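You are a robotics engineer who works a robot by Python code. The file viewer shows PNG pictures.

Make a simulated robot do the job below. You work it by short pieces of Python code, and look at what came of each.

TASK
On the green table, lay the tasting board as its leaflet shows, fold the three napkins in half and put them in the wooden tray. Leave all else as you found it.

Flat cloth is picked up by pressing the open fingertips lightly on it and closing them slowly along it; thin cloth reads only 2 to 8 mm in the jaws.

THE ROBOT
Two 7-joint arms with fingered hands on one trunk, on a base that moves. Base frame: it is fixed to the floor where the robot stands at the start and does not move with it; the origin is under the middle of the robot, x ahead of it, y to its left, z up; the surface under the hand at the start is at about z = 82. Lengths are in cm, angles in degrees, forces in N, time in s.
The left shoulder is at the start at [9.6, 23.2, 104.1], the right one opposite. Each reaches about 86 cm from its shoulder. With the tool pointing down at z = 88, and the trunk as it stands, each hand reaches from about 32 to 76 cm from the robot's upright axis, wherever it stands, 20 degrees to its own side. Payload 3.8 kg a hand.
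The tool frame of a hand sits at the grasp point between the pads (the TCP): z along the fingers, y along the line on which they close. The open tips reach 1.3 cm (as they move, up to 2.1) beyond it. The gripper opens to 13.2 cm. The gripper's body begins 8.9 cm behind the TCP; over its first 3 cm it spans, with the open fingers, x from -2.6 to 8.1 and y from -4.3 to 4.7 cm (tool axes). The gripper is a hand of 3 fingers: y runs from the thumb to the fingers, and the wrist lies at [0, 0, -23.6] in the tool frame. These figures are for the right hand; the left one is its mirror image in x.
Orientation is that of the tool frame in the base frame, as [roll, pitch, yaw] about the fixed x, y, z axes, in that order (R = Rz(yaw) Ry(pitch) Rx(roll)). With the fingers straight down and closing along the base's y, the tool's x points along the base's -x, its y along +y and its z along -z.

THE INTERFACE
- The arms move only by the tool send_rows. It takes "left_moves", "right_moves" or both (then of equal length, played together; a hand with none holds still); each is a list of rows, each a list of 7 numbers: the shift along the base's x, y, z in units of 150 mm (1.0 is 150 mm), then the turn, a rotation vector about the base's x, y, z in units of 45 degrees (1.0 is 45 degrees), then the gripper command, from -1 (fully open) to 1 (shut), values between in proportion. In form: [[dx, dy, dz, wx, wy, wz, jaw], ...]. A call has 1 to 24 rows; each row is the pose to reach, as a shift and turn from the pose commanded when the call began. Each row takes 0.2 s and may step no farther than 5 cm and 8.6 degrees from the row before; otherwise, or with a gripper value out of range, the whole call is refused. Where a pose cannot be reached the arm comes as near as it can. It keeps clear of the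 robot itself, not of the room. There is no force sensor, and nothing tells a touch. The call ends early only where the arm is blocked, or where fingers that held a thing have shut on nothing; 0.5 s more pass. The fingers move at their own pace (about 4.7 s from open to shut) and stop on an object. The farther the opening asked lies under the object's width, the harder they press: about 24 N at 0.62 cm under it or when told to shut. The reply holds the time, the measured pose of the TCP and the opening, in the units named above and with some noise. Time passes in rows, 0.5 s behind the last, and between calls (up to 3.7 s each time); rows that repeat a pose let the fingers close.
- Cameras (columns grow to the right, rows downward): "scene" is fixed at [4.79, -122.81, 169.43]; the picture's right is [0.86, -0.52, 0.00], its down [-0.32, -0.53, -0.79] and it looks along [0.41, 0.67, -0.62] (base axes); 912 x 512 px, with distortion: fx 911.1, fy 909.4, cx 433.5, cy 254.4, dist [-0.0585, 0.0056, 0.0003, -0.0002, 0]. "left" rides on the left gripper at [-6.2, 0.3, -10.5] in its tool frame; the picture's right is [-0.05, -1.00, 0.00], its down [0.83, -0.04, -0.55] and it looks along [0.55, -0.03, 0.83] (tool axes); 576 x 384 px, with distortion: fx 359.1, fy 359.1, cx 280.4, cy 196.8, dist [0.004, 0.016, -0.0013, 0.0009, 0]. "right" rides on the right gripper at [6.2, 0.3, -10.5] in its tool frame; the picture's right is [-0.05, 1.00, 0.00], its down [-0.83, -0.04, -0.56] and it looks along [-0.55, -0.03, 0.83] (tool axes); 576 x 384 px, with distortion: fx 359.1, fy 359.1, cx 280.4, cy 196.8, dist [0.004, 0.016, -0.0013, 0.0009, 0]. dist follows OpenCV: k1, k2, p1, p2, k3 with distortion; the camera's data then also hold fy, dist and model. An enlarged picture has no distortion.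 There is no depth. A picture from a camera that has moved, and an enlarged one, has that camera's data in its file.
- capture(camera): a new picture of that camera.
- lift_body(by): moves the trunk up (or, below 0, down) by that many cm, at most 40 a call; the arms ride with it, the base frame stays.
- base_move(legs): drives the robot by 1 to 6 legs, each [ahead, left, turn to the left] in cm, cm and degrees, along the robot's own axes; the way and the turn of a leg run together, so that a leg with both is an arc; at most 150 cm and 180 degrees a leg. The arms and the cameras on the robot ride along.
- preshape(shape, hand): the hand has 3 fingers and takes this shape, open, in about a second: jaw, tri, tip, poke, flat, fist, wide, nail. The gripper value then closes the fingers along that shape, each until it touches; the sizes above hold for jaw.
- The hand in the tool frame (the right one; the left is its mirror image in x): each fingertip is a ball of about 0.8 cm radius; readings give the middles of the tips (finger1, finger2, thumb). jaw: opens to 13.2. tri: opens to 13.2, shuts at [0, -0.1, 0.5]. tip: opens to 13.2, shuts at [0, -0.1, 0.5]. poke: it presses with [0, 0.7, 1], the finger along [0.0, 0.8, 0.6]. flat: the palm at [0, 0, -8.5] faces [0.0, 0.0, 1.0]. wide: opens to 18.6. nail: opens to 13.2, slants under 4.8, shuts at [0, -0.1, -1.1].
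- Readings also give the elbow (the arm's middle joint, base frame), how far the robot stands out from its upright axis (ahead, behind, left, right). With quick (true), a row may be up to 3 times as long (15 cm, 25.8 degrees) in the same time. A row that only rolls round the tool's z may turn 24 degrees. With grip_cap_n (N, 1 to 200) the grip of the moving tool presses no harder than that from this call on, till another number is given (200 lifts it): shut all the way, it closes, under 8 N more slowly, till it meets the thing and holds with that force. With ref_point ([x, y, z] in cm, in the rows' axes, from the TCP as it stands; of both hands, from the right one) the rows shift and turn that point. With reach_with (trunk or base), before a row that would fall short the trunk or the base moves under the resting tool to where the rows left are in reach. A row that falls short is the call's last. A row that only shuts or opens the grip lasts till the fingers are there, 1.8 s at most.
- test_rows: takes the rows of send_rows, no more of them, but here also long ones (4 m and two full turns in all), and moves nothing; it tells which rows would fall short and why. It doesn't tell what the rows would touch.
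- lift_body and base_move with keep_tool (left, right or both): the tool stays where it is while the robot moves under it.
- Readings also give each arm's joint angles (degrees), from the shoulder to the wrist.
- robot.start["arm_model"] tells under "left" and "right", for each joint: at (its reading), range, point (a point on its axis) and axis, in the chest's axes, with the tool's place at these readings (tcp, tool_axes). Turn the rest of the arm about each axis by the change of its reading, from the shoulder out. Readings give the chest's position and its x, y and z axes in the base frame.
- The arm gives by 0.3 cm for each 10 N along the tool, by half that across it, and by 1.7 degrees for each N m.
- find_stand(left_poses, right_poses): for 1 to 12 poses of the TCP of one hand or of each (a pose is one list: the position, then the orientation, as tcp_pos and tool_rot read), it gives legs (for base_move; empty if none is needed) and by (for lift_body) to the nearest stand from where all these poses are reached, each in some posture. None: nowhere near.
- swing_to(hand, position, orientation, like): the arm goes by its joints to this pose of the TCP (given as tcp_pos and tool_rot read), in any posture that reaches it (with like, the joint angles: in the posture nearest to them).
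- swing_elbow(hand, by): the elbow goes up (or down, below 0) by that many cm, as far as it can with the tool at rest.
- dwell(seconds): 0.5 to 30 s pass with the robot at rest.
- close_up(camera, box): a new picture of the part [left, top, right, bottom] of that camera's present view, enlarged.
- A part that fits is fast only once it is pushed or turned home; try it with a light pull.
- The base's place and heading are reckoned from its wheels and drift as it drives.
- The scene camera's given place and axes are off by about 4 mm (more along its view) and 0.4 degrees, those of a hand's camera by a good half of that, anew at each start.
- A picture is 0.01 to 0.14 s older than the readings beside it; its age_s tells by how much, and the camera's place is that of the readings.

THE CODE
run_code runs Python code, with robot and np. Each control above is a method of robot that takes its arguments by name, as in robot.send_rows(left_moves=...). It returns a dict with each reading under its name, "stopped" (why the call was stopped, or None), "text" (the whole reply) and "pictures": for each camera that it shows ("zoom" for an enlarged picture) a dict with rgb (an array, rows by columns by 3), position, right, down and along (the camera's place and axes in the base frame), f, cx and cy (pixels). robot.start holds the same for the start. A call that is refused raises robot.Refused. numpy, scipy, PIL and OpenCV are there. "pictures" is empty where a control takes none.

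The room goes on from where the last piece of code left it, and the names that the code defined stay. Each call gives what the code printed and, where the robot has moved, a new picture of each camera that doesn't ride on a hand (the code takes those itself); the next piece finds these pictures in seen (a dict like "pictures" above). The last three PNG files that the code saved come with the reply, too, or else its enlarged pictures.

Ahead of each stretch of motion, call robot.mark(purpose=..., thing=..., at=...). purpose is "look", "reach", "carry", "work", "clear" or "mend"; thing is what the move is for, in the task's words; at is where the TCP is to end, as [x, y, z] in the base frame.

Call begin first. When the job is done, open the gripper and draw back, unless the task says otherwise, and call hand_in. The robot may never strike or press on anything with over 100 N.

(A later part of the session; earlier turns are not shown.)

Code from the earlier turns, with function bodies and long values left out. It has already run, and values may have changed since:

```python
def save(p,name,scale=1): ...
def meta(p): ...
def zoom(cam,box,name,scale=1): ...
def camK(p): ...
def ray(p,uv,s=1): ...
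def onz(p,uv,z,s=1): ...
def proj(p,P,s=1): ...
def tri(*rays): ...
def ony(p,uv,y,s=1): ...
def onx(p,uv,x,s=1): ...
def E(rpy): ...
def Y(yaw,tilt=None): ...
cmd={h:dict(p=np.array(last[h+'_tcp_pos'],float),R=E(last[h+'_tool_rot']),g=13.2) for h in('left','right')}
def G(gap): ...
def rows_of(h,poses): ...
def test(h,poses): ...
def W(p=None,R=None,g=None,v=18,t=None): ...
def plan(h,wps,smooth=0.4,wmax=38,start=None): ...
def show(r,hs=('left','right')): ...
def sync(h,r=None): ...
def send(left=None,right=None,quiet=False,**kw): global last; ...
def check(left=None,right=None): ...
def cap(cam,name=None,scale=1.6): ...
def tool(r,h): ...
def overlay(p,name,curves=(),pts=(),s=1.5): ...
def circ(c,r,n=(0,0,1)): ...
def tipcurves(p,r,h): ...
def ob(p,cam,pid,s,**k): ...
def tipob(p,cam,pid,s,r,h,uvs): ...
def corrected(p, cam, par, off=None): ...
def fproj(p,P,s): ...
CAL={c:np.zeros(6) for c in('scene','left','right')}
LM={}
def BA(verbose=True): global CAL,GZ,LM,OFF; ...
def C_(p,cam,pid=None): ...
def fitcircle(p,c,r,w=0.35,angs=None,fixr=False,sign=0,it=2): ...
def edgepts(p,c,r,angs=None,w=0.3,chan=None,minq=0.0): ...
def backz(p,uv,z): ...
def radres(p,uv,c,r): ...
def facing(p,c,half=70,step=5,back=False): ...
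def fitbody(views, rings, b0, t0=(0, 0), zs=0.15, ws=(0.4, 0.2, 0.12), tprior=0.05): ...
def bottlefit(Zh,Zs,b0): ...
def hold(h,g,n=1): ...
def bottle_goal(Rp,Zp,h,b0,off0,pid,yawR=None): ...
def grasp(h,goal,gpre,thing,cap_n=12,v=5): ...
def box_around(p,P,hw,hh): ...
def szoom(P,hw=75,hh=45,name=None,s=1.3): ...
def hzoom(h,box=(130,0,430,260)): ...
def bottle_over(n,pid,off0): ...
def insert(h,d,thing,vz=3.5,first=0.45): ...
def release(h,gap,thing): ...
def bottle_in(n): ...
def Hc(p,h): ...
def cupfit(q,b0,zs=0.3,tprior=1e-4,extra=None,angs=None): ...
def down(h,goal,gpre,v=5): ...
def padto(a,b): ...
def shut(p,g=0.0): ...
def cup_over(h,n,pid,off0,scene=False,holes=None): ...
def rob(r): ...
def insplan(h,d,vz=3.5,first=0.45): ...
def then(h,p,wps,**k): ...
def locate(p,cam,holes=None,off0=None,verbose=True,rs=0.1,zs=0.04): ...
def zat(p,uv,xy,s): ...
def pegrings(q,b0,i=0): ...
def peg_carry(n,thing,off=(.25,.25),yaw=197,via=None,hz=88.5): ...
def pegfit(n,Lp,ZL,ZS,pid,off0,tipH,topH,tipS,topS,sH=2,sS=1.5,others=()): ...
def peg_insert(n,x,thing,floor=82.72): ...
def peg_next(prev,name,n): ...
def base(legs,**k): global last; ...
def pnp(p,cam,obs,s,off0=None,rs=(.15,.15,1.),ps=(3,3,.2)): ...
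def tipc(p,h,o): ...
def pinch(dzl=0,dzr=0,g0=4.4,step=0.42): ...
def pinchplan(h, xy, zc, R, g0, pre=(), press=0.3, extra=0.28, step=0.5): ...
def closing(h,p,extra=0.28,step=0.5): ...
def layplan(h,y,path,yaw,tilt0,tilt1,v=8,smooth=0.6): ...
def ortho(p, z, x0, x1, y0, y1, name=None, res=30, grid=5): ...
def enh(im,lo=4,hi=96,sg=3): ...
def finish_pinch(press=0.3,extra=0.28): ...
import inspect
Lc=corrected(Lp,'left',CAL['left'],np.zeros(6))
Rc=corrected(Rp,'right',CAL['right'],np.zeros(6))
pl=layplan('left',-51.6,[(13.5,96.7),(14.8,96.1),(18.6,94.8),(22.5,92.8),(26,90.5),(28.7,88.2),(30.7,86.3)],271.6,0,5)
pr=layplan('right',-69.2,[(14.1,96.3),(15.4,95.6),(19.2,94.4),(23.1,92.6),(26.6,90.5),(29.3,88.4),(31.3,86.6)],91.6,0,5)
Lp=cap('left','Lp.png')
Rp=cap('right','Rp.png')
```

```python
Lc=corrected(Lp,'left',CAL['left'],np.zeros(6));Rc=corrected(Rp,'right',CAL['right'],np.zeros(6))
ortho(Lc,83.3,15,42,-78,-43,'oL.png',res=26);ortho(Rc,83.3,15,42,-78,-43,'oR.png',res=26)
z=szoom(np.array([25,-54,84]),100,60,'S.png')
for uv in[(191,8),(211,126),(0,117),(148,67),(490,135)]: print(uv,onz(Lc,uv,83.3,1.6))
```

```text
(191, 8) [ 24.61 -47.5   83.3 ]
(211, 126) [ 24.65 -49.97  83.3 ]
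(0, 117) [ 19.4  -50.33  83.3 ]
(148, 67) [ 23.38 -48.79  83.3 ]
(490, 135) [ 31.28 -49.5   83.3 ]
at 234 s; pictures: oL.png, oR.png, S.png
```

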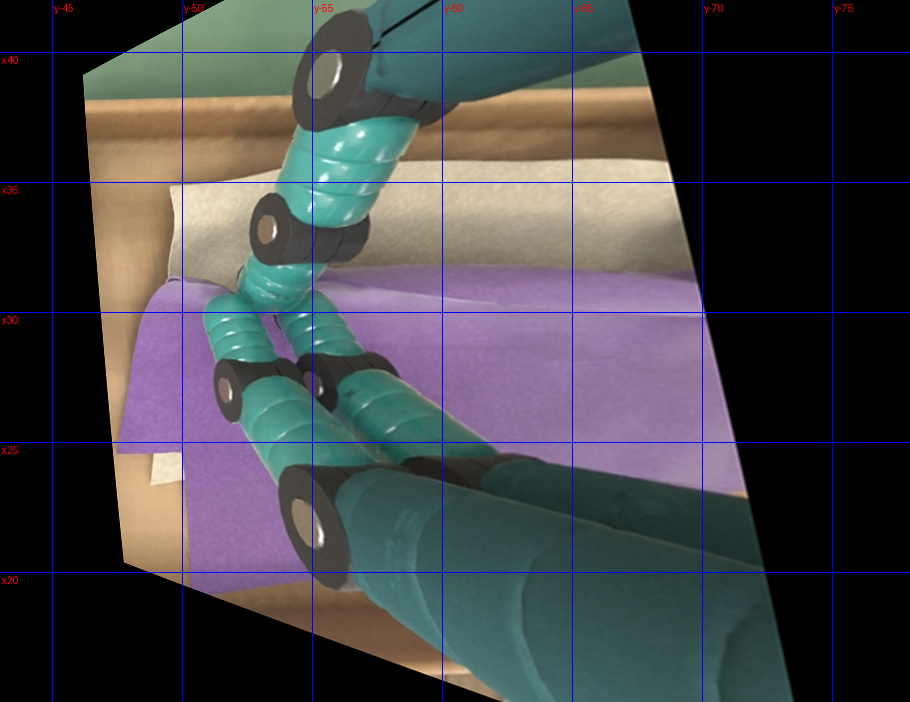

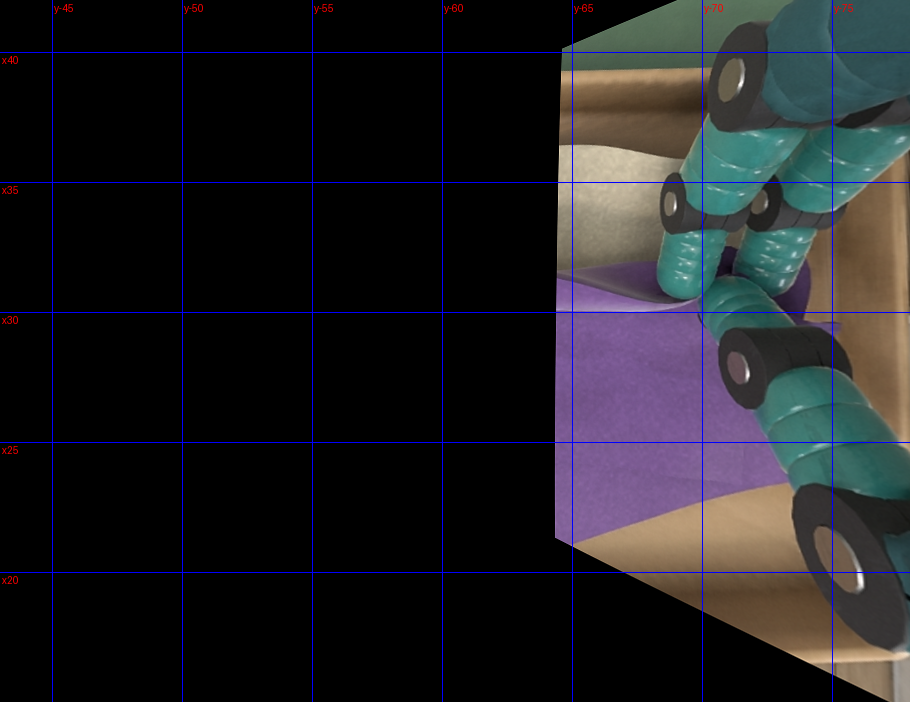

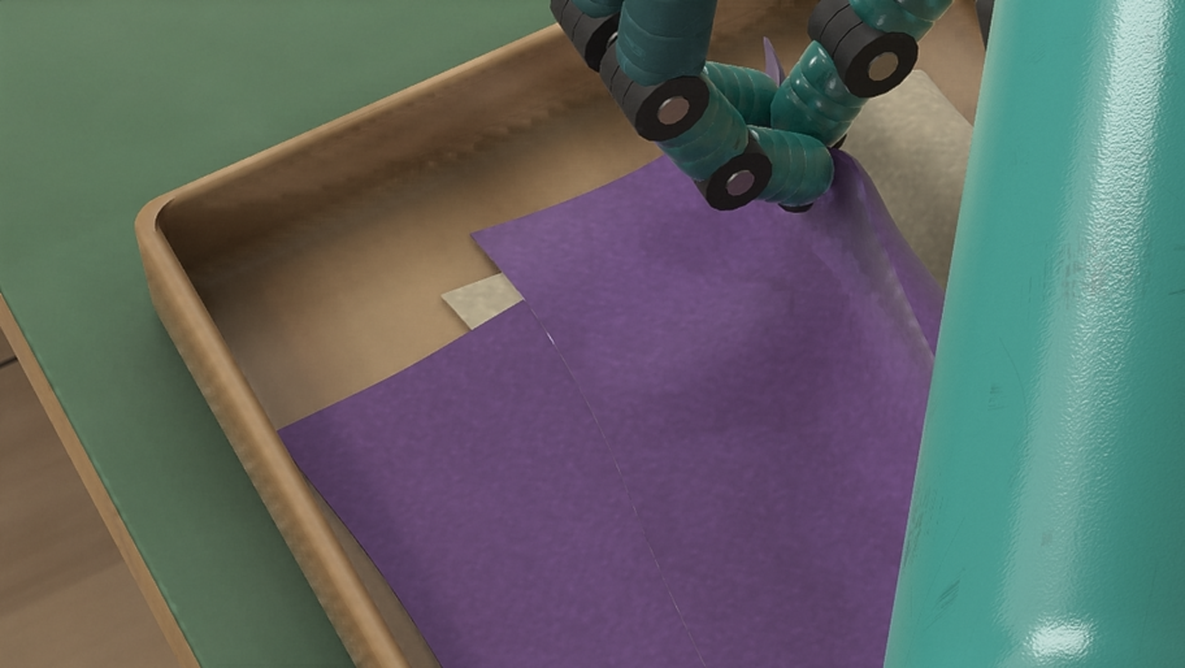

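```python
def pathplan(h,pts,yaw,ts,smooth=0.6):
    # pts: (x,y,z,tilt)
    return plan(h,[W(p[:3],Y(yaw if np.isscalar(yaw) else yaw[i],(0,p[3],0)),t=t,v=100) for i,(p,t) in enumerate(zip(pts,ts))],smooth=smooth)
ts=[.6,.6,.7,.7]
pl=pathplan('left',[(30.5,-51.6,89.4,5),(29.2,-51.7,92.2,4),(26.2,-51.9,92.5,3),(23.4,-52.0,92.4,2)],271.6,ts)
pr=pathplan('right',[(30.0,-69.15,89.4,5),(28.0,-69.2,92.0,4),(26.0,-69.4,93.4,3),(24.5,-69.45,93.8,2)],91.6,ts)
print(check(pl,pr),[round(float(np.linalg.norm(a[0]-b[0])),2) for a,b in zip(pl,pr)])
robot.mark(purpose='mend',thing='purple napkin',at=[24,-60.7,93])
r=send(pl,pr)
Lp=cap('left','Lp.png');Rp=cap('right','Rp.png')
z=szoom(np.array([23,-54,86]),100,60,'S.png')
```

```text
True [17.61, 17.59, 17.58, 17.56, 17.55, 17.55, 17.54, 17.53, 17.52, 17.52, 17.51, 17.52, 17.52, 17.53, 17.54, 17.54]
t 237.3 stopped: None
  left [23.37, -52.08, 92.45] [178.0, 0.2, -88.5] gap 0.59 err [-0.03 -0.08  0.05] q [142.8, 38.4, -85.6, 95.3, -63.8, 85.6, 87.1]
  right [24.45, -69.55, 93.76] [-177.9, -0.2, 91.6] gap 0.56 err [-0.05 -0.1  -0.04] q [119.4, 82.1, -63.2, 115.7, 111.2, -101.3, 62.9]
at 238 s; pictures: scene, Lp.png, Rp.png, S.png
```

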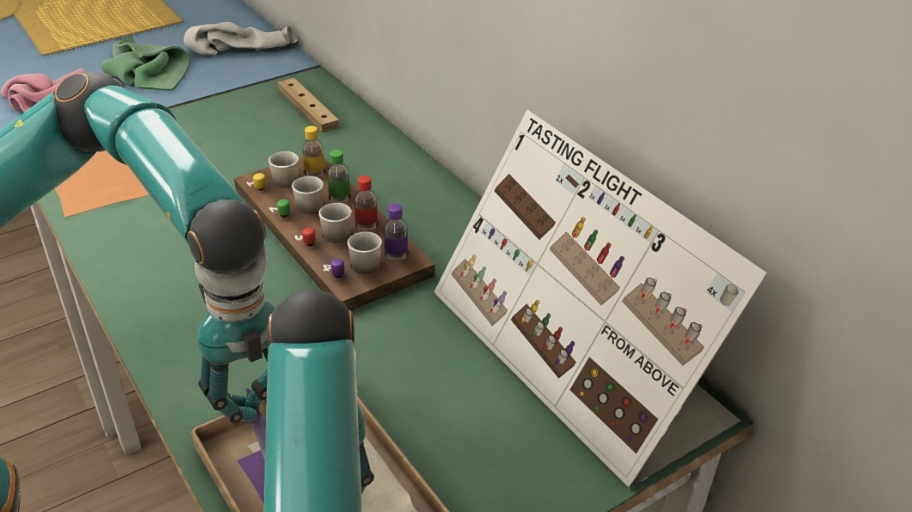

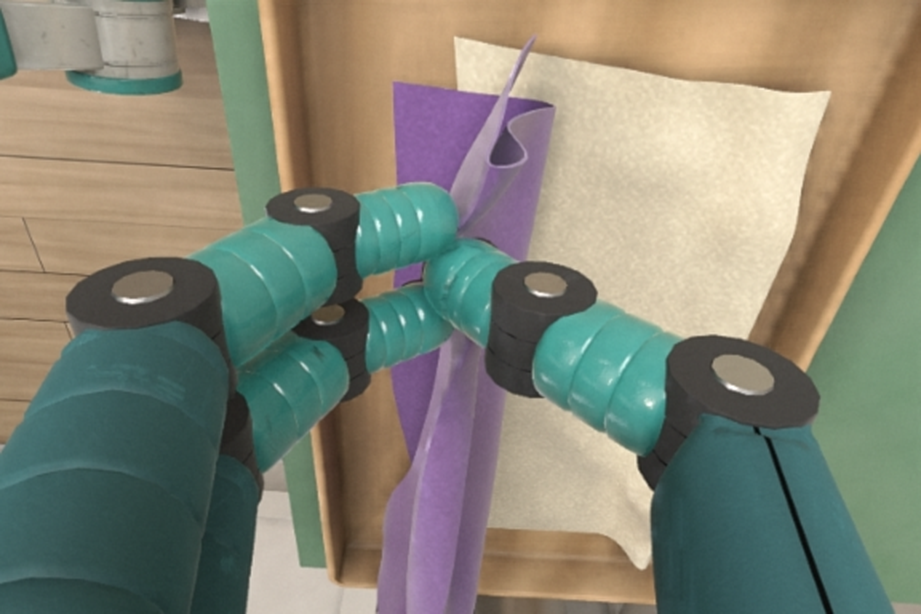

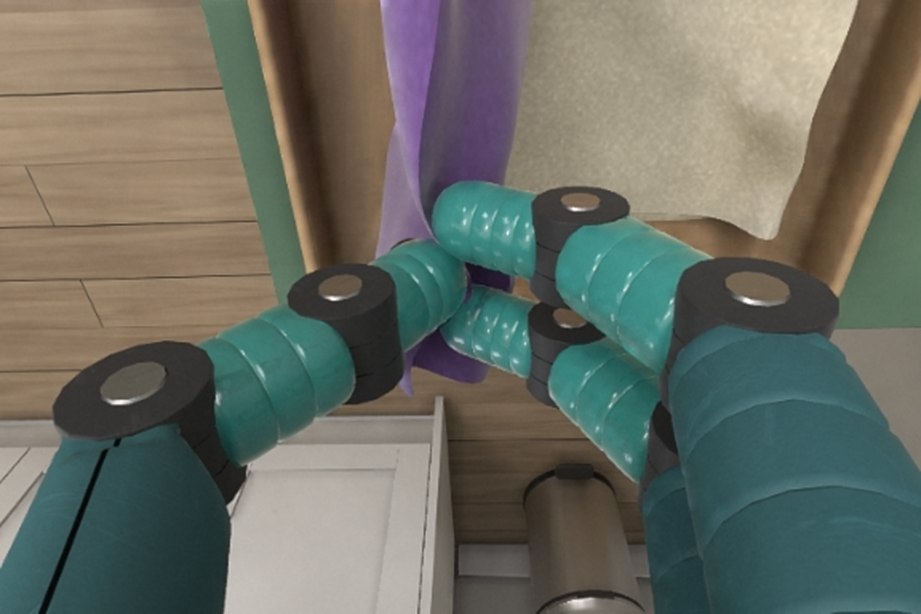

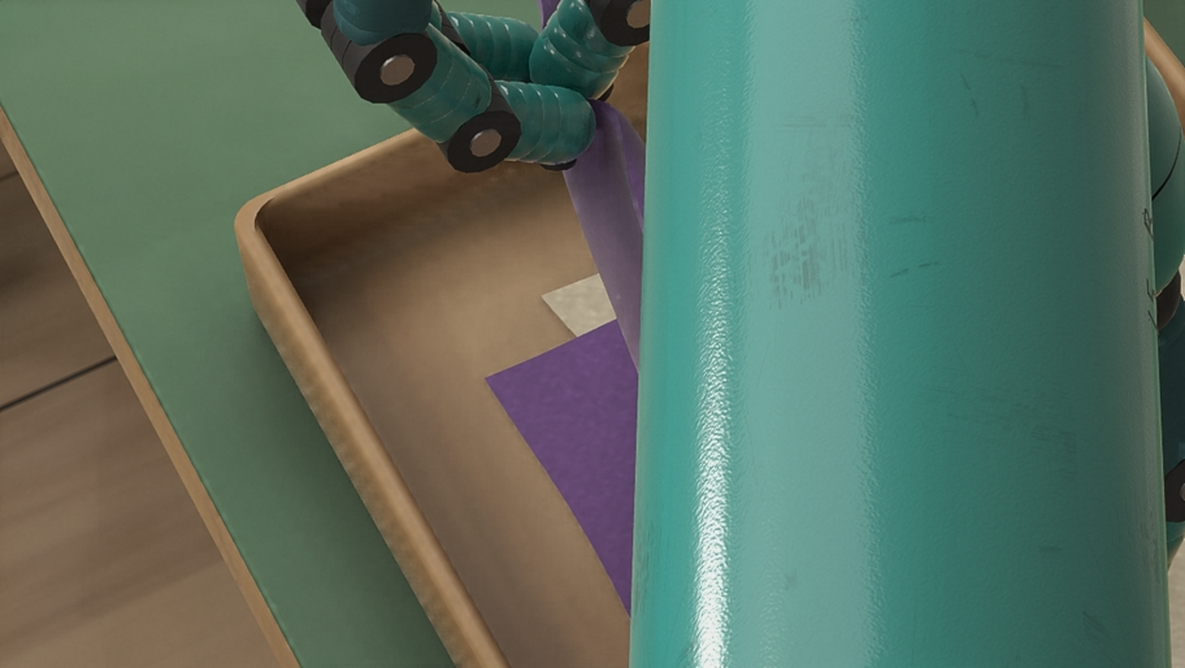

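```python
Lc=corrected(Lp,'left',CAL['left'],np.zeros(6));Rc=corrected(Rp,'right',CAL['right'],np.zeros(6))
for uv,zz in[((393,82),82.8),((555,106),84.5),((455,37),83.1),((393,385),82.8),((408,460),83),((535,35),92)]: print(uv,onz(Lc,uv,zz,1.6))
print(Lc['position'],Rc['position'])
a=robot.close_up(camera='left',box=[220,10,400,130])['pictures']['zoom'];save(a,'a.png',1.6)
b=robot.close_up(camera='left',box=[190,220,400,384])['pictures']['zoom'];save(b,'b.png',1.6)
c=robot.close_up(camera='right',box=[170,0,400,260])['pictures']['zoom'];save(c,'c.png',1.6)
```

```text
(393, 82) [ 21.06 -50.32  82.8 ]
(555, 106) [ 26.23 -50.24  84.5 ]
(455, 37) [ 23.   -48.77  83.1 ]
(393, 385) [ 21.38 -63.4   82.8 ]
(408, 460) [ 22.27 -68.03  83.  ]
(535, 35) [ 24.49 -47.43  92.  ]
[ 23.3  -46.1  102.86] [ 24.94 -63.5  103.92]
at 238 s; pictures: a.png, b.png, c.png
```

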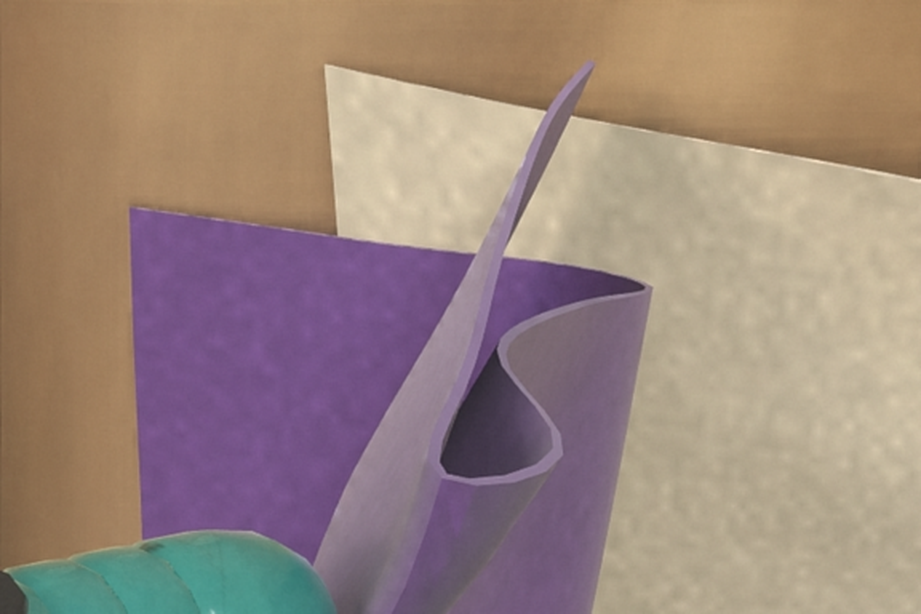

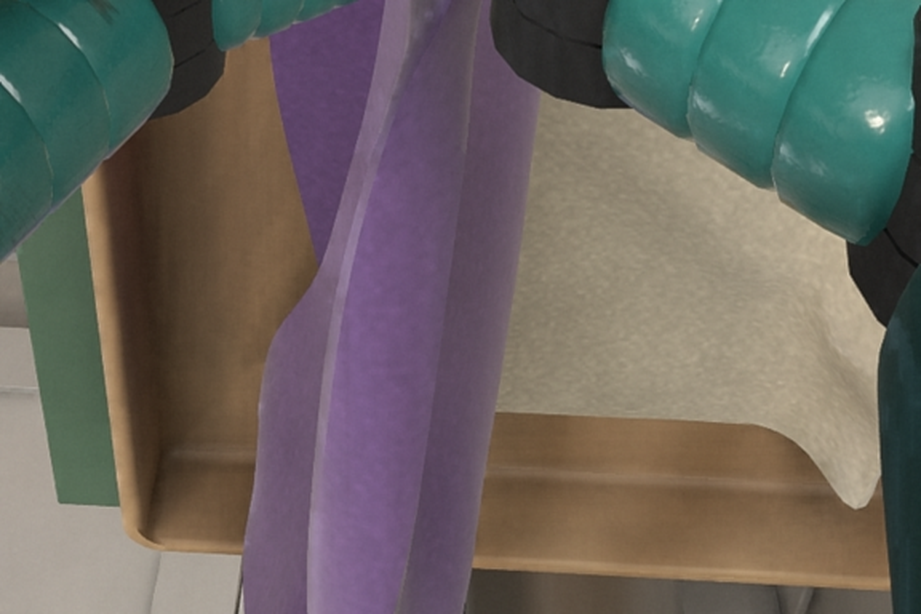

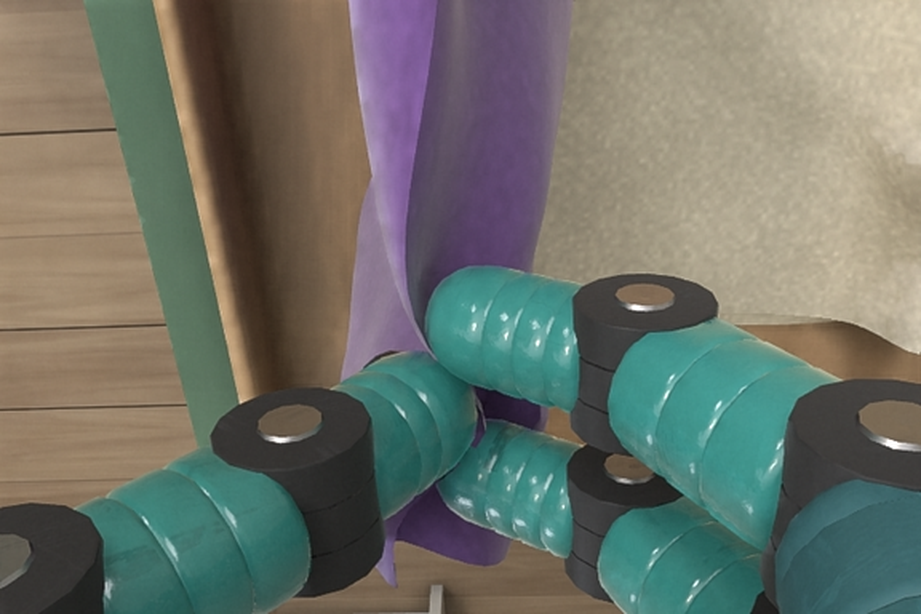

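```python
ts=[.6,.7]
pl=pathplan('left',[(21.8,-52.6,92.9,5),(19.9,-53.3,92.7,8)],[278,284],ts)
pr=pathplan('right',[(24.3,-69.8,93.9,2),(24.2,-70.2,93.8,2)],[95,98],ts)
print(check(pl,pr),[round(float(np.linalg.norm(a[0]-b[0])),2) for a,b in zip(pl,pr)])
robot.mark(purpose='mend',thing='purple napkin',at=[22,-61.7,93.2])
r=send(pl,pr)
Lp=cap('left','Lp.png');Rp=cap('right','Rp.png')
z=szoom(np.array([22,-54,86]),100,60,'S.png')
```

```text
True [17.53, 17.5, 17.46, 17.43, 17.41, 17.41, 17.42, 17.45, 17.47, 17.47]
t 240.2 stopped: None
  left [19.96, -53.35, 92.73] [172.4, 2.1, -76.4] gap 0.59 err [ 0.06 -0.05  0.03] q [143.7, 36.4, -85.5, 95.1, -57.5, 85.6, 100.6]
  right [24.19, -70.3, 93.8] [-177.9, -0.3, 98.1] gap 0.53 err [-0.01 -0.1   0.  ] q [118.5, 83.4, -62.2, 116.2, 111.3, -101.7, 55.8]
at 241 s; pictures: scene, Lp.png, Rp.png, S.png
```

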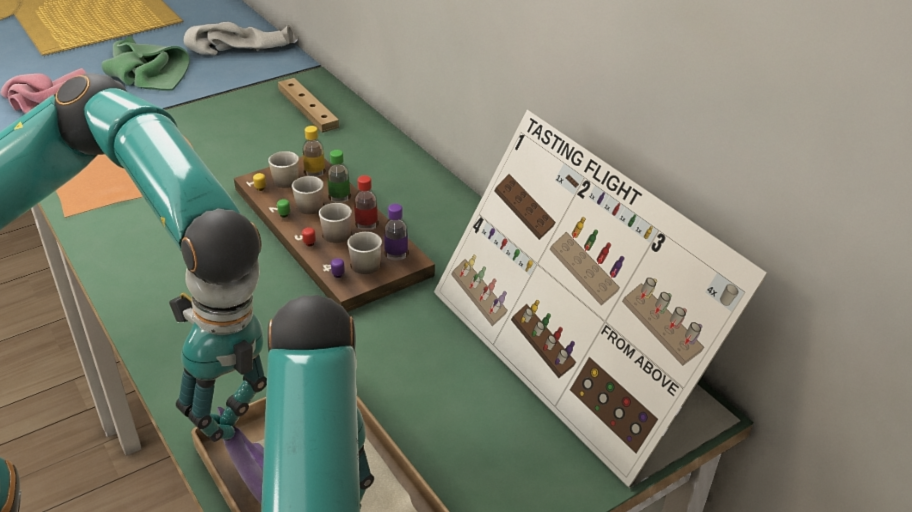

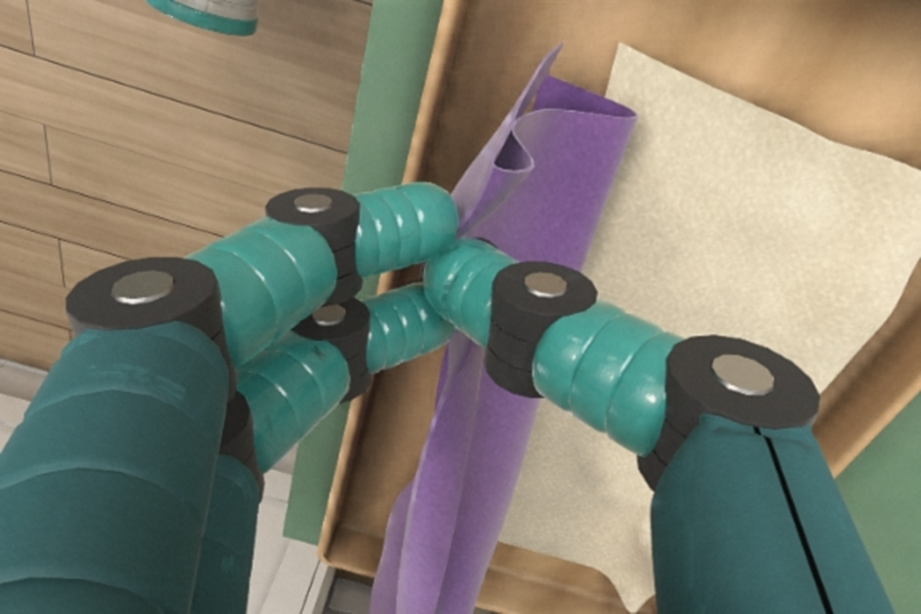

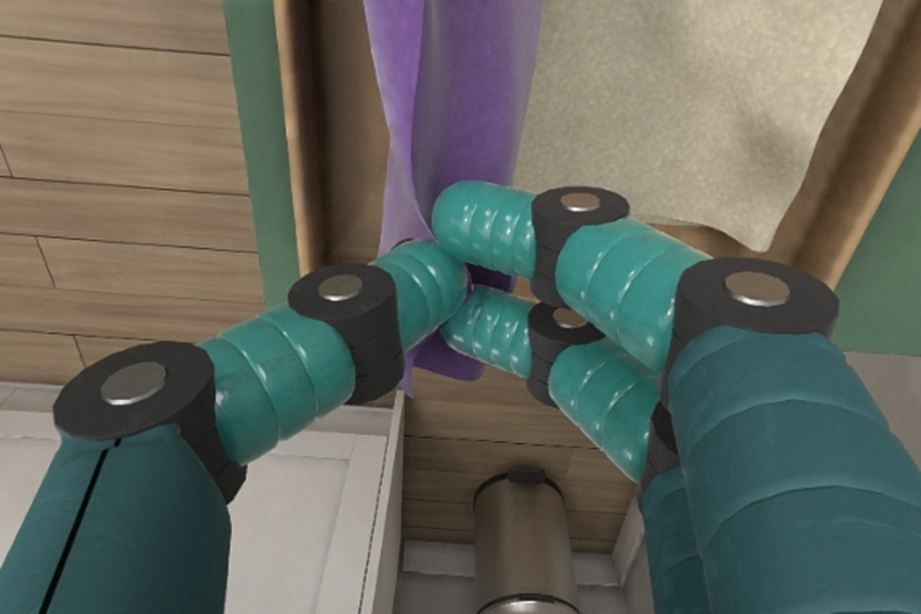

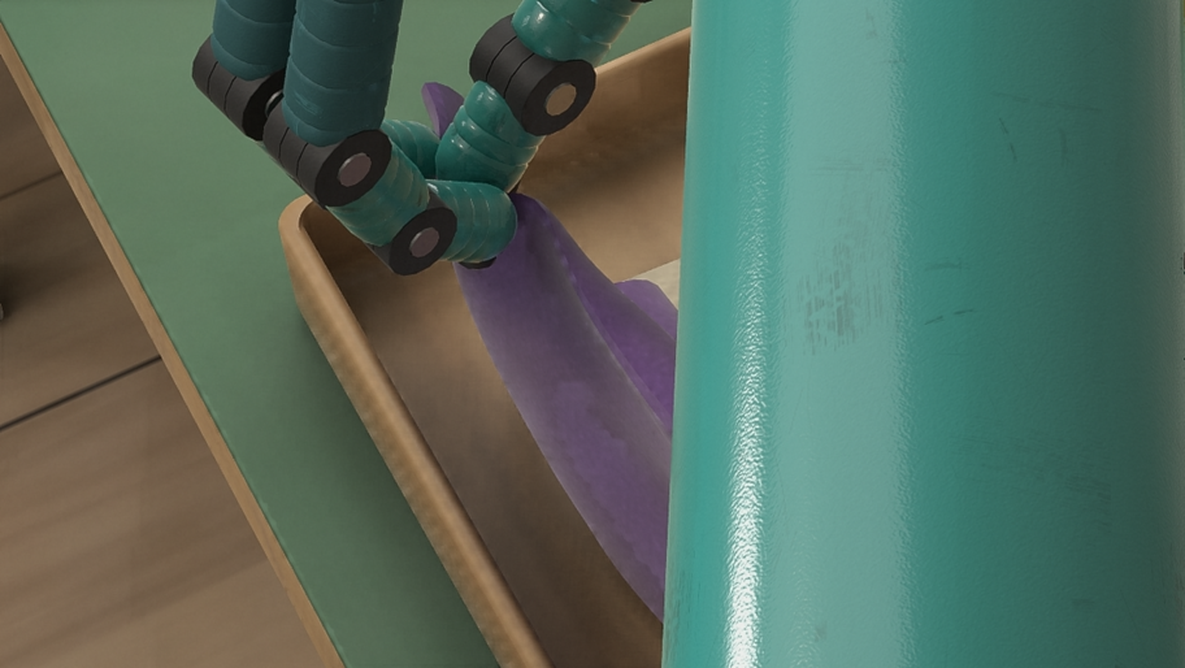

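```python
ts=[.5,.5,.6,.6]
pl=pathplan('left',[(20.3,-53.5,91.3,9),(22.7,-53.4,90.1,10),(25.3,-53.3,88.3,11),(27.2,-53.2,86.4,12)],[284,283,282,281],ts)
pr=pathplan('right',[(24.4,-70.45,92.8,3),(26.3,-70.45,91.0,5),(28.5,-70.45,88.8,7),(30.3,-70.4,86.7,8)],[98,99,99.5,100],ts)
print(check(pl,pr),[round(float(np.linalg.norm(a[0]-b[0])),2) for a,b in zip(pl,pr)])
robot.mark(purpose='carry',thing='purple napkin',at=[28.8,-61.8,86.5])
r=send(pl,pr)
Lp=cap('left','Lp.png');Rp=cap('right','Rp.png')
z=szoom(np.array([24,-55,84]),100,60,'S.png')
```

```text
True [17.47, 17.48, 17.49, 17.49, 17.48, 17.46, 17.45, 17.45, 17.45, 17.46, 17.47, 17.47, 17.48, 17.48]
t 244.0 stopped: None
  left [27.27, -53.28, 86.42] [168.3, 2.6, -79.1] gap 0.59 err [ 0.07 -0.08  0.02] q [134.8, 31.2, -88.5, 77.9, -61.1, 87.5, 84.1]
  right [30.26, -70.47, 86.63] [-172.3, -1.1, 99.6] gap 0.49 err [-0.04 -0.07 -0.07] q [112.9, 74.6, -68.8, 101.1, 104.7, -98.8, 44.3]
at 244 s; pictures: scene, Lp.png, Rp.png, S.png
```

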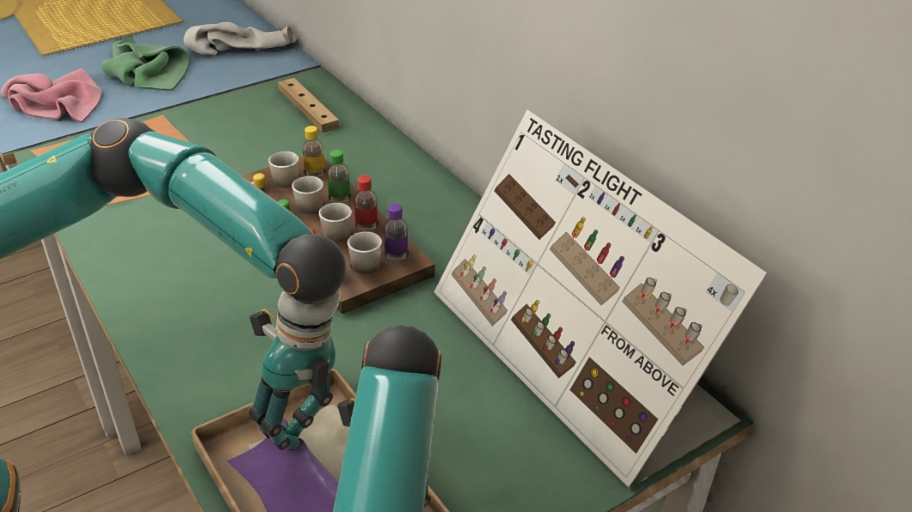

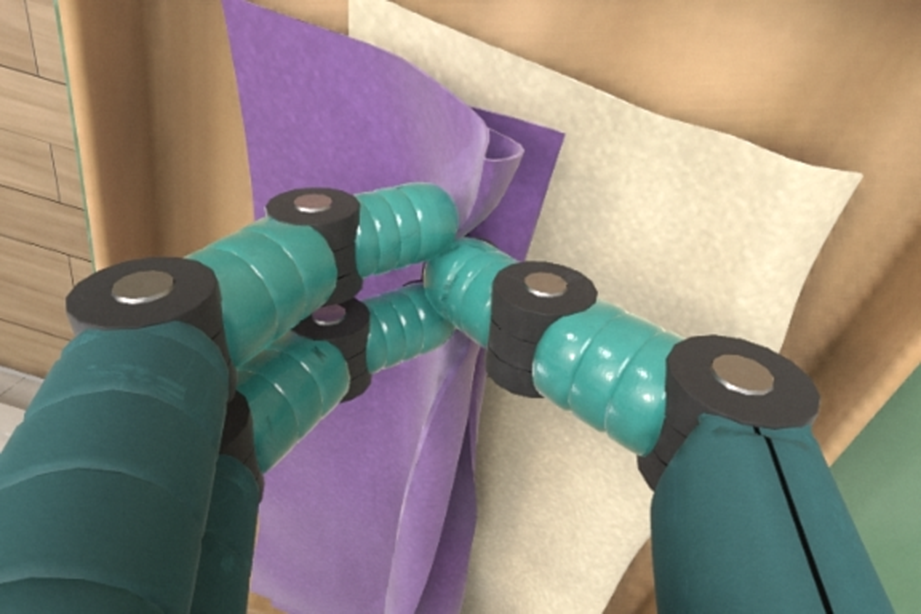

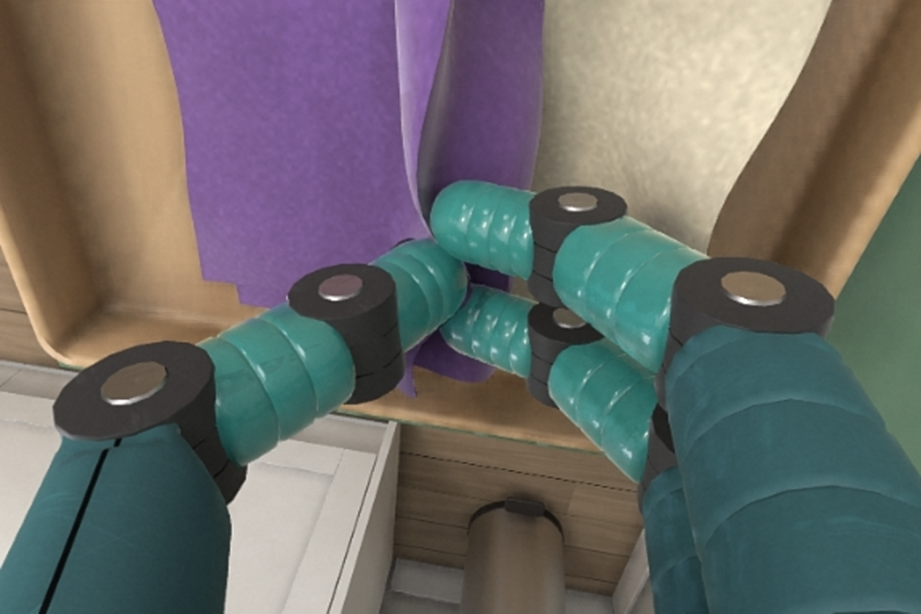

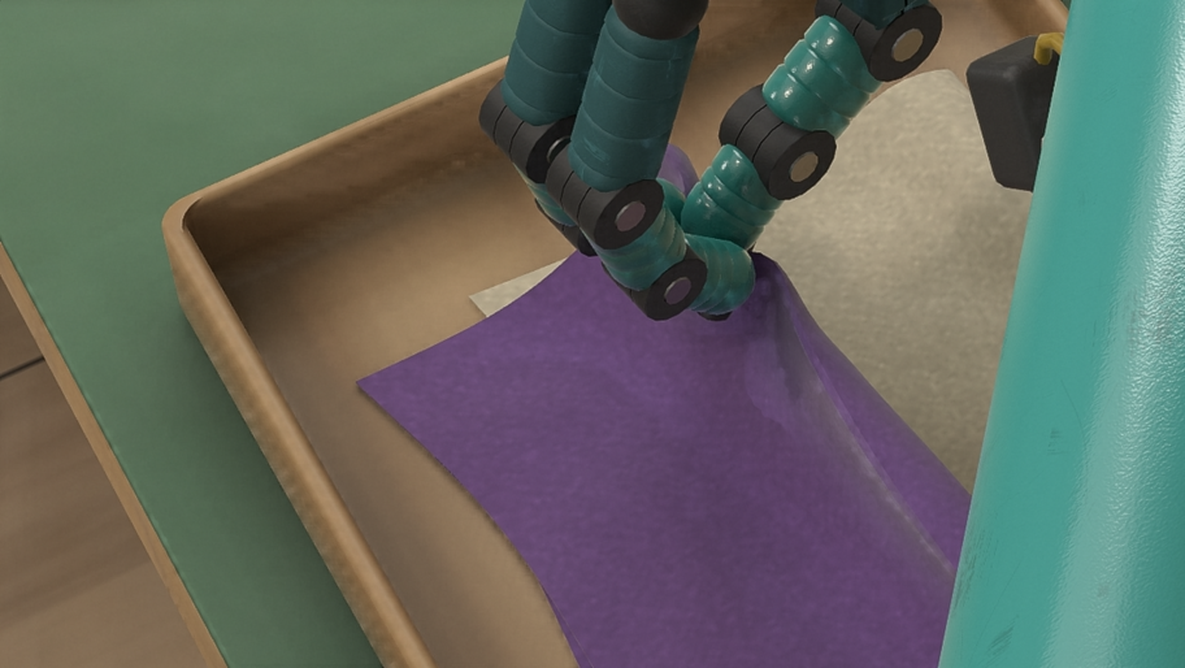

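```python
Lc=corrected(Lp,'left',CAL['left'],np.zeros(6));Rc=corrected(Rp,'right',CAL['right'],np.zeros(6))
for uv,zz in[((221,-2),83.2),((565,133),84.0),((250,590),83.2)]: print(uv,onz(Lc,uv,zz,1.6))
for uv,zz in[((203,279),83.2),((240,302),83.0),((152,0),83.2),((545,0),84),((535,180),84),((490,378),84)]: print(uv,onz(Rc,uv,zz,1.6))
print(onz(z,(357,382),83.2,1.3),onz(z,(469,296),83.1,1.3))
ortho(Lc,83.3,15,42,-78,-43,'oL.png',res=26);ortho(Rc,83.3,15,42,-78,-43,'oR.png',res=26)
```

```text
(221, -2) [ 20.25 -49.93  83.2 ]
(565, 133) [ 28.65 -50.3   84.  ]
(250, 590) [ 22.46 -73.03  83.2 ]
(203, 279) [ 22.79 -73.81  83.2 ]
(240, 302) [ 23.76 -74.54  83.  ]
(152, 0) [ 22.52 -66.63  83.2 ]
(545, 0) [ 31.09 -65.4   84.  ]
(535, 180) [ 31.64 -68.94  84.  ]
(490, 378) [ 31.56 -74.87  84.  ]
[ 20.32 -50.06  83.2 ] [ 23.34 -48.98  83.1 ]
at 244 s; pictures: oL.png, oR.png
```

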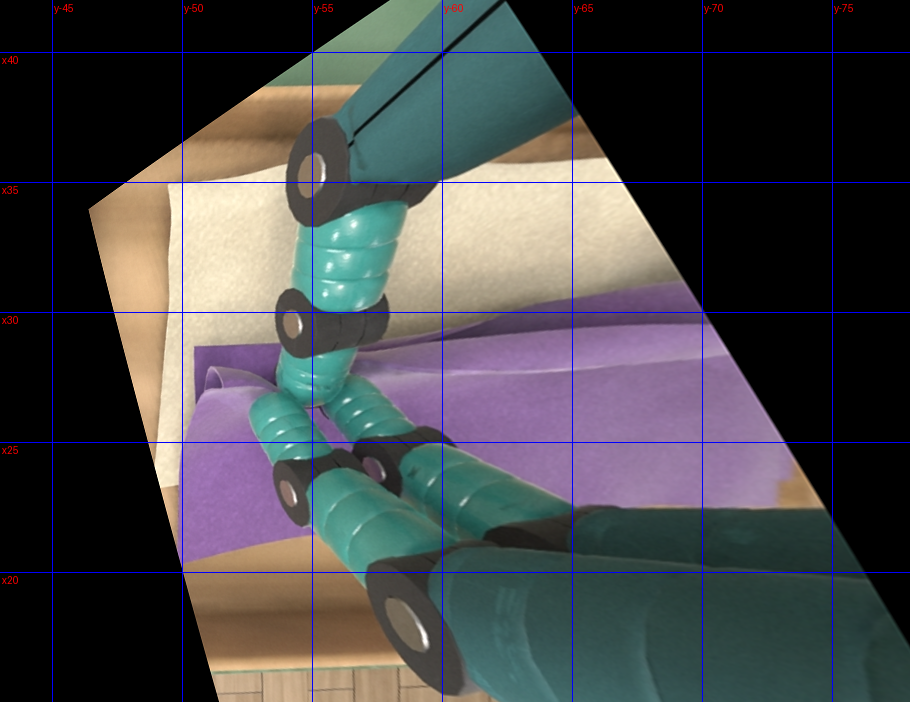

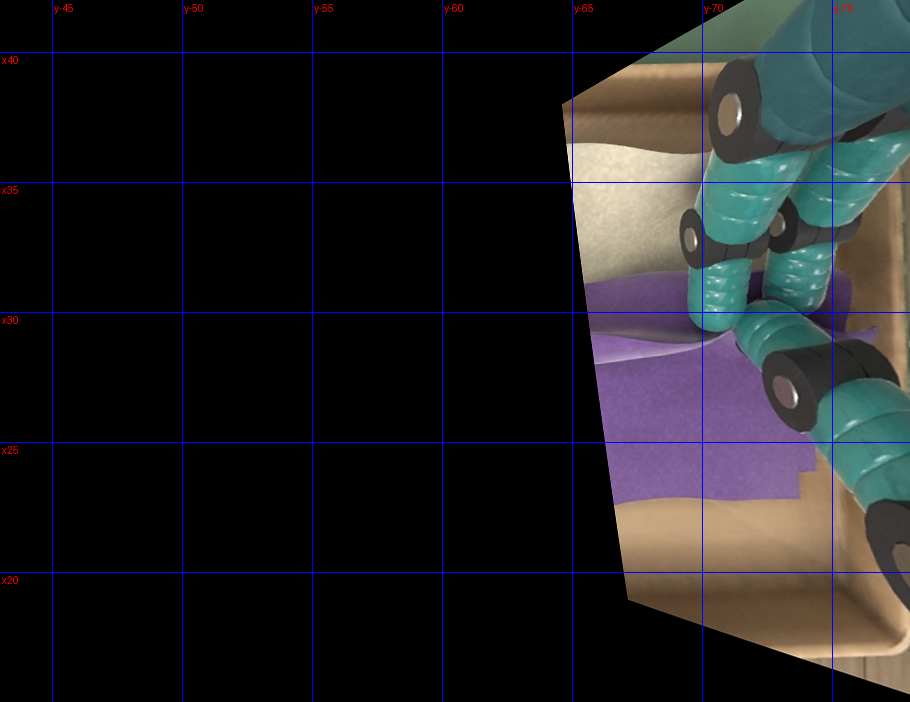

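```python
pl=pathplan('left',[(29.2,-53.2,85.2,18)],281,[.8],smooth=.4)
pr=pathplan('right',[(32.1,-70.4,85.5,14)],100,[.8],smooth=.4)
robot.mark(purpose='carry',thing='purple napkin',at=[30.6,-61.8,85.3])
print(check(pl,pr))
r=send(pl,pr)
pl=hold('left',2.2)+plan('left',[W((30.6,-53.0,85.5),g=2.4,v=4),W((32.2,-52.8,86.8),v=5),W((32,-52.5,94),Y(275,(0,5,0)),g=4,v=12)],start=dict(cmd['left'],g=2.2))
pr=hold('right',2.2)+plan('right',[W((33.3,-70.2,85.9),g=2.4,v=4),W((34.6,-70.0,87.4),v=5),W((33.5,-69.8,94),Y(94,(0,3,0)),g=4,v=12)],start=dict(cmd['right'],g=2.2))
print(check(pl,pr))
robot.mark(purpose='clear',thing='purple napkin',at=[32.7,-61,94])
r=send(pl,pr)
Lp=cap('left','Lp.png');Rp=cap('right','Rp.png')
z=szoom(np.array([26,-55,84]),100,60,'S.png')
```

```text
True
t 245.7 stopped: None
  left [29.23, -53.29, 85.2] [162.6, 3.5, -79.4] gap 0.59 err [ 0.03 -0.09 -0.  ] q [131.7, 27.1, -88.3, 65.7, -58.5, 92.3, 76.1]
  right [32.11, -70.46, 85.42] [-166.2, -2.2, 99.8] gap 0.49 err [ 0.01 -0.06 -0.08] q [112.5, 68.8, -70.2, 89.8, 106.1, -102.8, 38.6]
True
t 248.8 stopped: None
  left [31.98, -52.64, 93.96] [174.9, 0.3, -84.9] gap 3.99 err [-0.02 -0.14 -0.04] q [141.6, 31.5, -87.3, 68.9, -61.9, 93.0, 72.1]
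  right [33.46, -69.89, 94.01] [-177.3, -0.3, 94.1] gap 3.8 err [-0.04 -0.09  0.01] q [121.3, 72.2, -67.1, 93.5, 104.9, -104.4, 47.6]
at 249 s; pictures: scene, Lp.png, Rp.png, S.png
```

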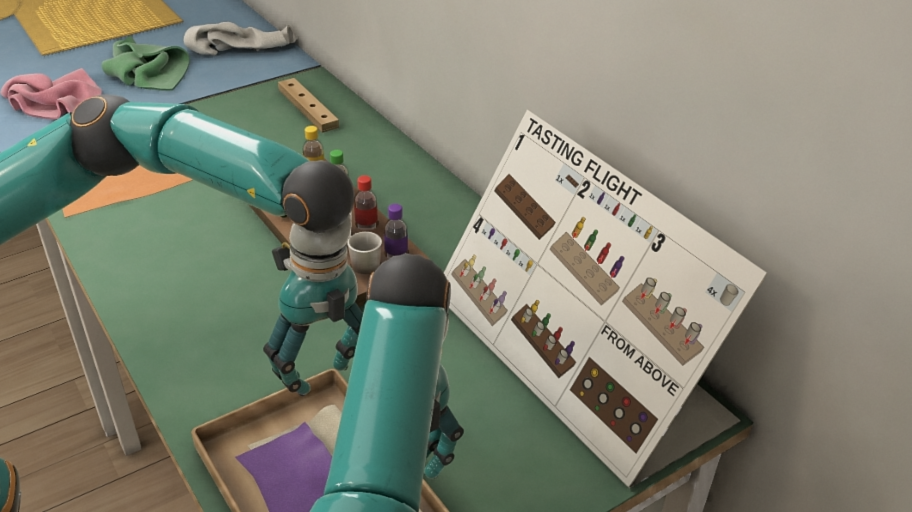

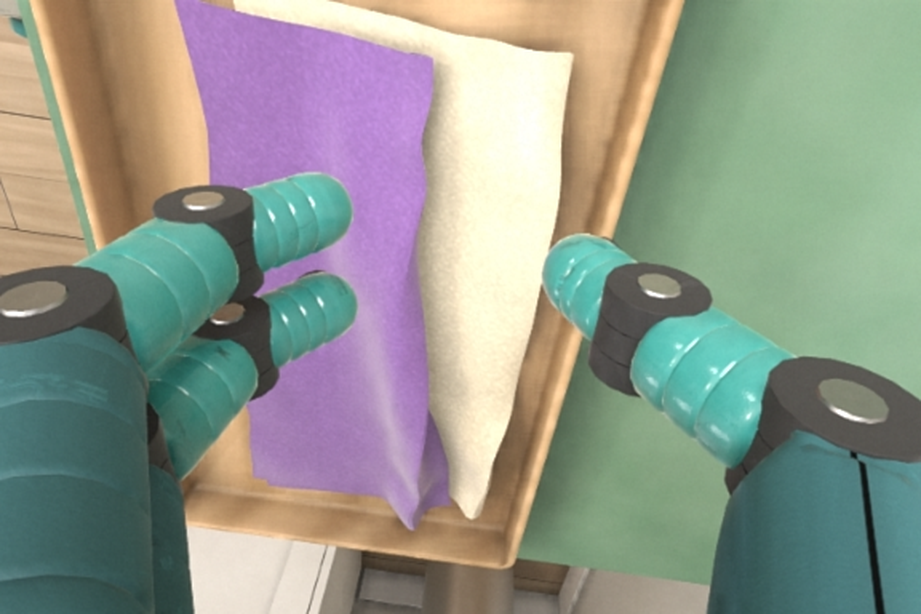

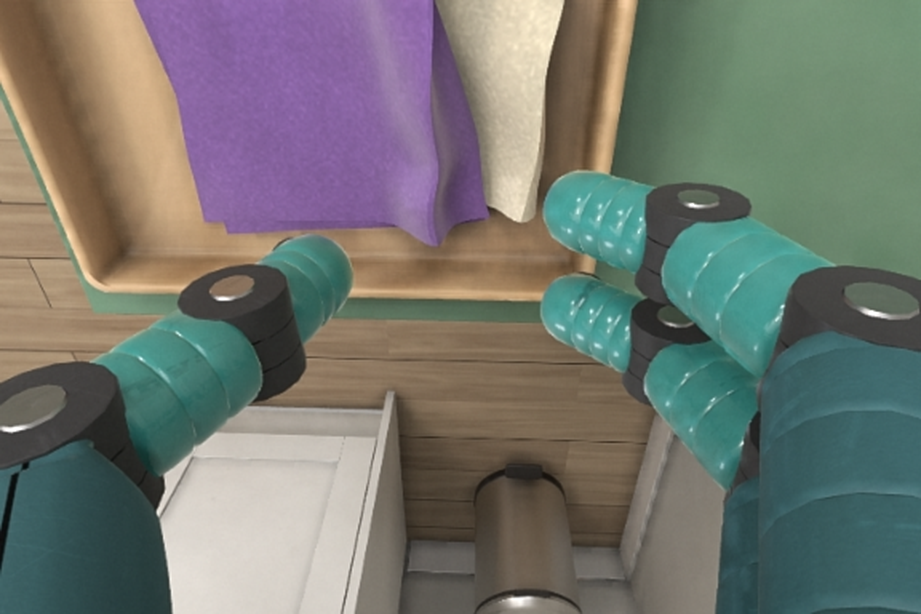

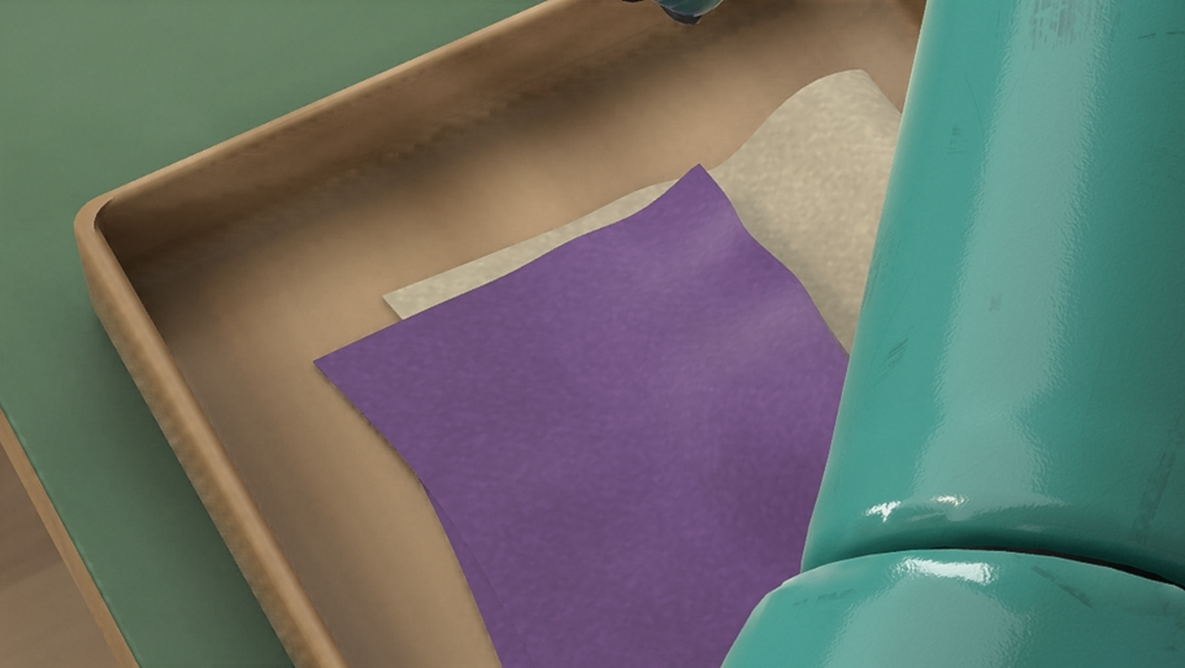

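```python
Lc=corrected(Lp,'left',CAL['left'],np.zeros(6));Rc=corrected(Rp,'right',CAL['right'],np.zeros(6))
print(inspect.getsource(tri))
for nm,a,b in [('ridge tip',(413,530),(435,246)),('fold corner',(450,503),(487,218)),('top corner',(254,477),(204,220)),('bot corner',(268,486),(227,234)),('white fold',(472,518),(524,222))]:
    try: print(nm,tri([(Lc,a,1.6),(Rc,b,1.6)]))
    except Exception as e: print(e)
print('left fold',tri([(Lc,(433,57),1.6),(z,(699,164),1.3)]), 'left corner',tri([(Lc,(175,-2),1.6),(z,(313,361),1.3)]),'white fold',tri([(Lc,(571,54),1.6),(z,(862,70),1.3)]))
ortho(Lc,83.6,15,42,-78,-43,'oL.png',res=26)
a=robot.close_up(camera='right',box=[100,0,360,175])['pictures']['zoom'];save(a,'a.png',1.6)
b=robot.close_up(camera='left',box=[130,190,370,350])['pictures']['zoom'];save(b,'b.png',1.6)
```

```text
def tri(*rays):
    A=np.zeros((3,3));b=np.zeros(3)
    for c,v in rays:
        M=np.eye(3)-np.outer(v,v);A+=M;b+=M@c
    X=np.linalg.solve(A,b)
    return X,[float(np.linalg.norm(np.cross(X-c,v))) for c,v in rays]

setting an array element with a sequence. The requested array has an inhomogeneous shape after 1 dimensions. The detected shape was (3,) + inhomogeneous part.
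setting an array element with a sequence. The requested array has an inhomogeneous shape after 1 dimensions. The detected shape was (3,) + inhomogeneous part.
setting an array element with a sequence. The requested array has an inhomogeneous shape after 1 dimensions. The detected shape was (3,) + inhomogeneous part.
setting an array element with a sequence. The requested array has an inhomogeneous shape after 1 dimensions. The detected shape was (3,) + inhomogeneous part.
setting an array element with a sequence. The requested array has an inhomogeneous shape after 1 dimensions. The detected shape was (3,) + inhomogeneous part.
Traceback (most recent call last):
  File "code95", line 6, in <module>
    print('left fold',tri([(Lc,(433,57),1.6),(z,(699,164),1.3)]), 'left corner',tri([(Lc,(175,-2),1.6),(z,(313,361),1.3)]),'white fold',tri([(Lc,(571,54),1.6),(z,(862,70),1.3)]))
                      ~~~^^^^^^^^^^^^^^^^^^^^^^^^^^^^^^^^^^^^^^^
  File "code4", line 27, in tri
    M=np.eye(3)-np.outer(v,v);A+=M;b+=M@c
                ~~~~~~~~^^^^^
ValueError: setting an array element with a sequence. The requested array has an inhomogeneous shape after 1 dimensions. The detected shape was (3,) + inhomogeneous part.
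at 249 s; pictures: none, as the robot has not moved
```

```python
for nm,a,b in [('ridge tip',(413,530),(435,246)),('fold corner',(450,503),(487,218)),('top corner',(254,477),(204,220)),('bot corner',(268,486),(227,234)),('white fold',(472,518),(524,222))]:
    print(nm,tri(ray(Lc,a,1.6),ray(Rc,b,1.6)))
print('left fold',tri(ray(Lc,(433,57),1.6),ray(z,(699,164),1.3)), 'left corner',tri(ray(Lc,(175,-2),1.6),ray(z,(313,361),1.3)),'white fold',tri(ray(Lc,(571,54),1.6),ray(z,(862,70),1.3)))
ortho(Lc,83.6,15,42,-78,-43,'oL.png',res=26)
a=robot.close_up(camera='right',box=[100,0,360,175])['pictures']['zoom'];save(a,'a.png',1.6)
b=robot.close_up(camera='left',box=[130,190,370,350])['pictures']['zoom'];save(b,'b.png',1.6)
```

```text
ridge tip (array([ 32.37, -73.78,  84.75]), [0.15282975970896845, 0.15282975970895887])
fold corner (array([ 34.25, -73.37,  82.93]), [0.21393138747871307, 0.21393138747871665])
top corner (array([ 22.76, -74.05,  82.81]), [0.06213265043357505, 0.06213265043357225])
bot corner (array([ 23.57, -74.67,  82.78]), [0.08407483504427869, 0.0840748350442804])
white fold (array([ 35.57, -72.98,  84.  ]), [0.26936893260407047, 0.269368932604082])
left fold (array([ 30.44, -50.15,  84.44]), [0.1800473828023829, 0.1800473828023841]) left corner (array([ 21.34, -49.91,  83.14]), [0.04339536756132459, 0.04339536756132183]) white fold (array([ 34.82, -49.41,  84.29]), [0.22902308488841439, 0.22902308488841858])
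at 249 s; pictures: oL.png, a.png, b.png
```

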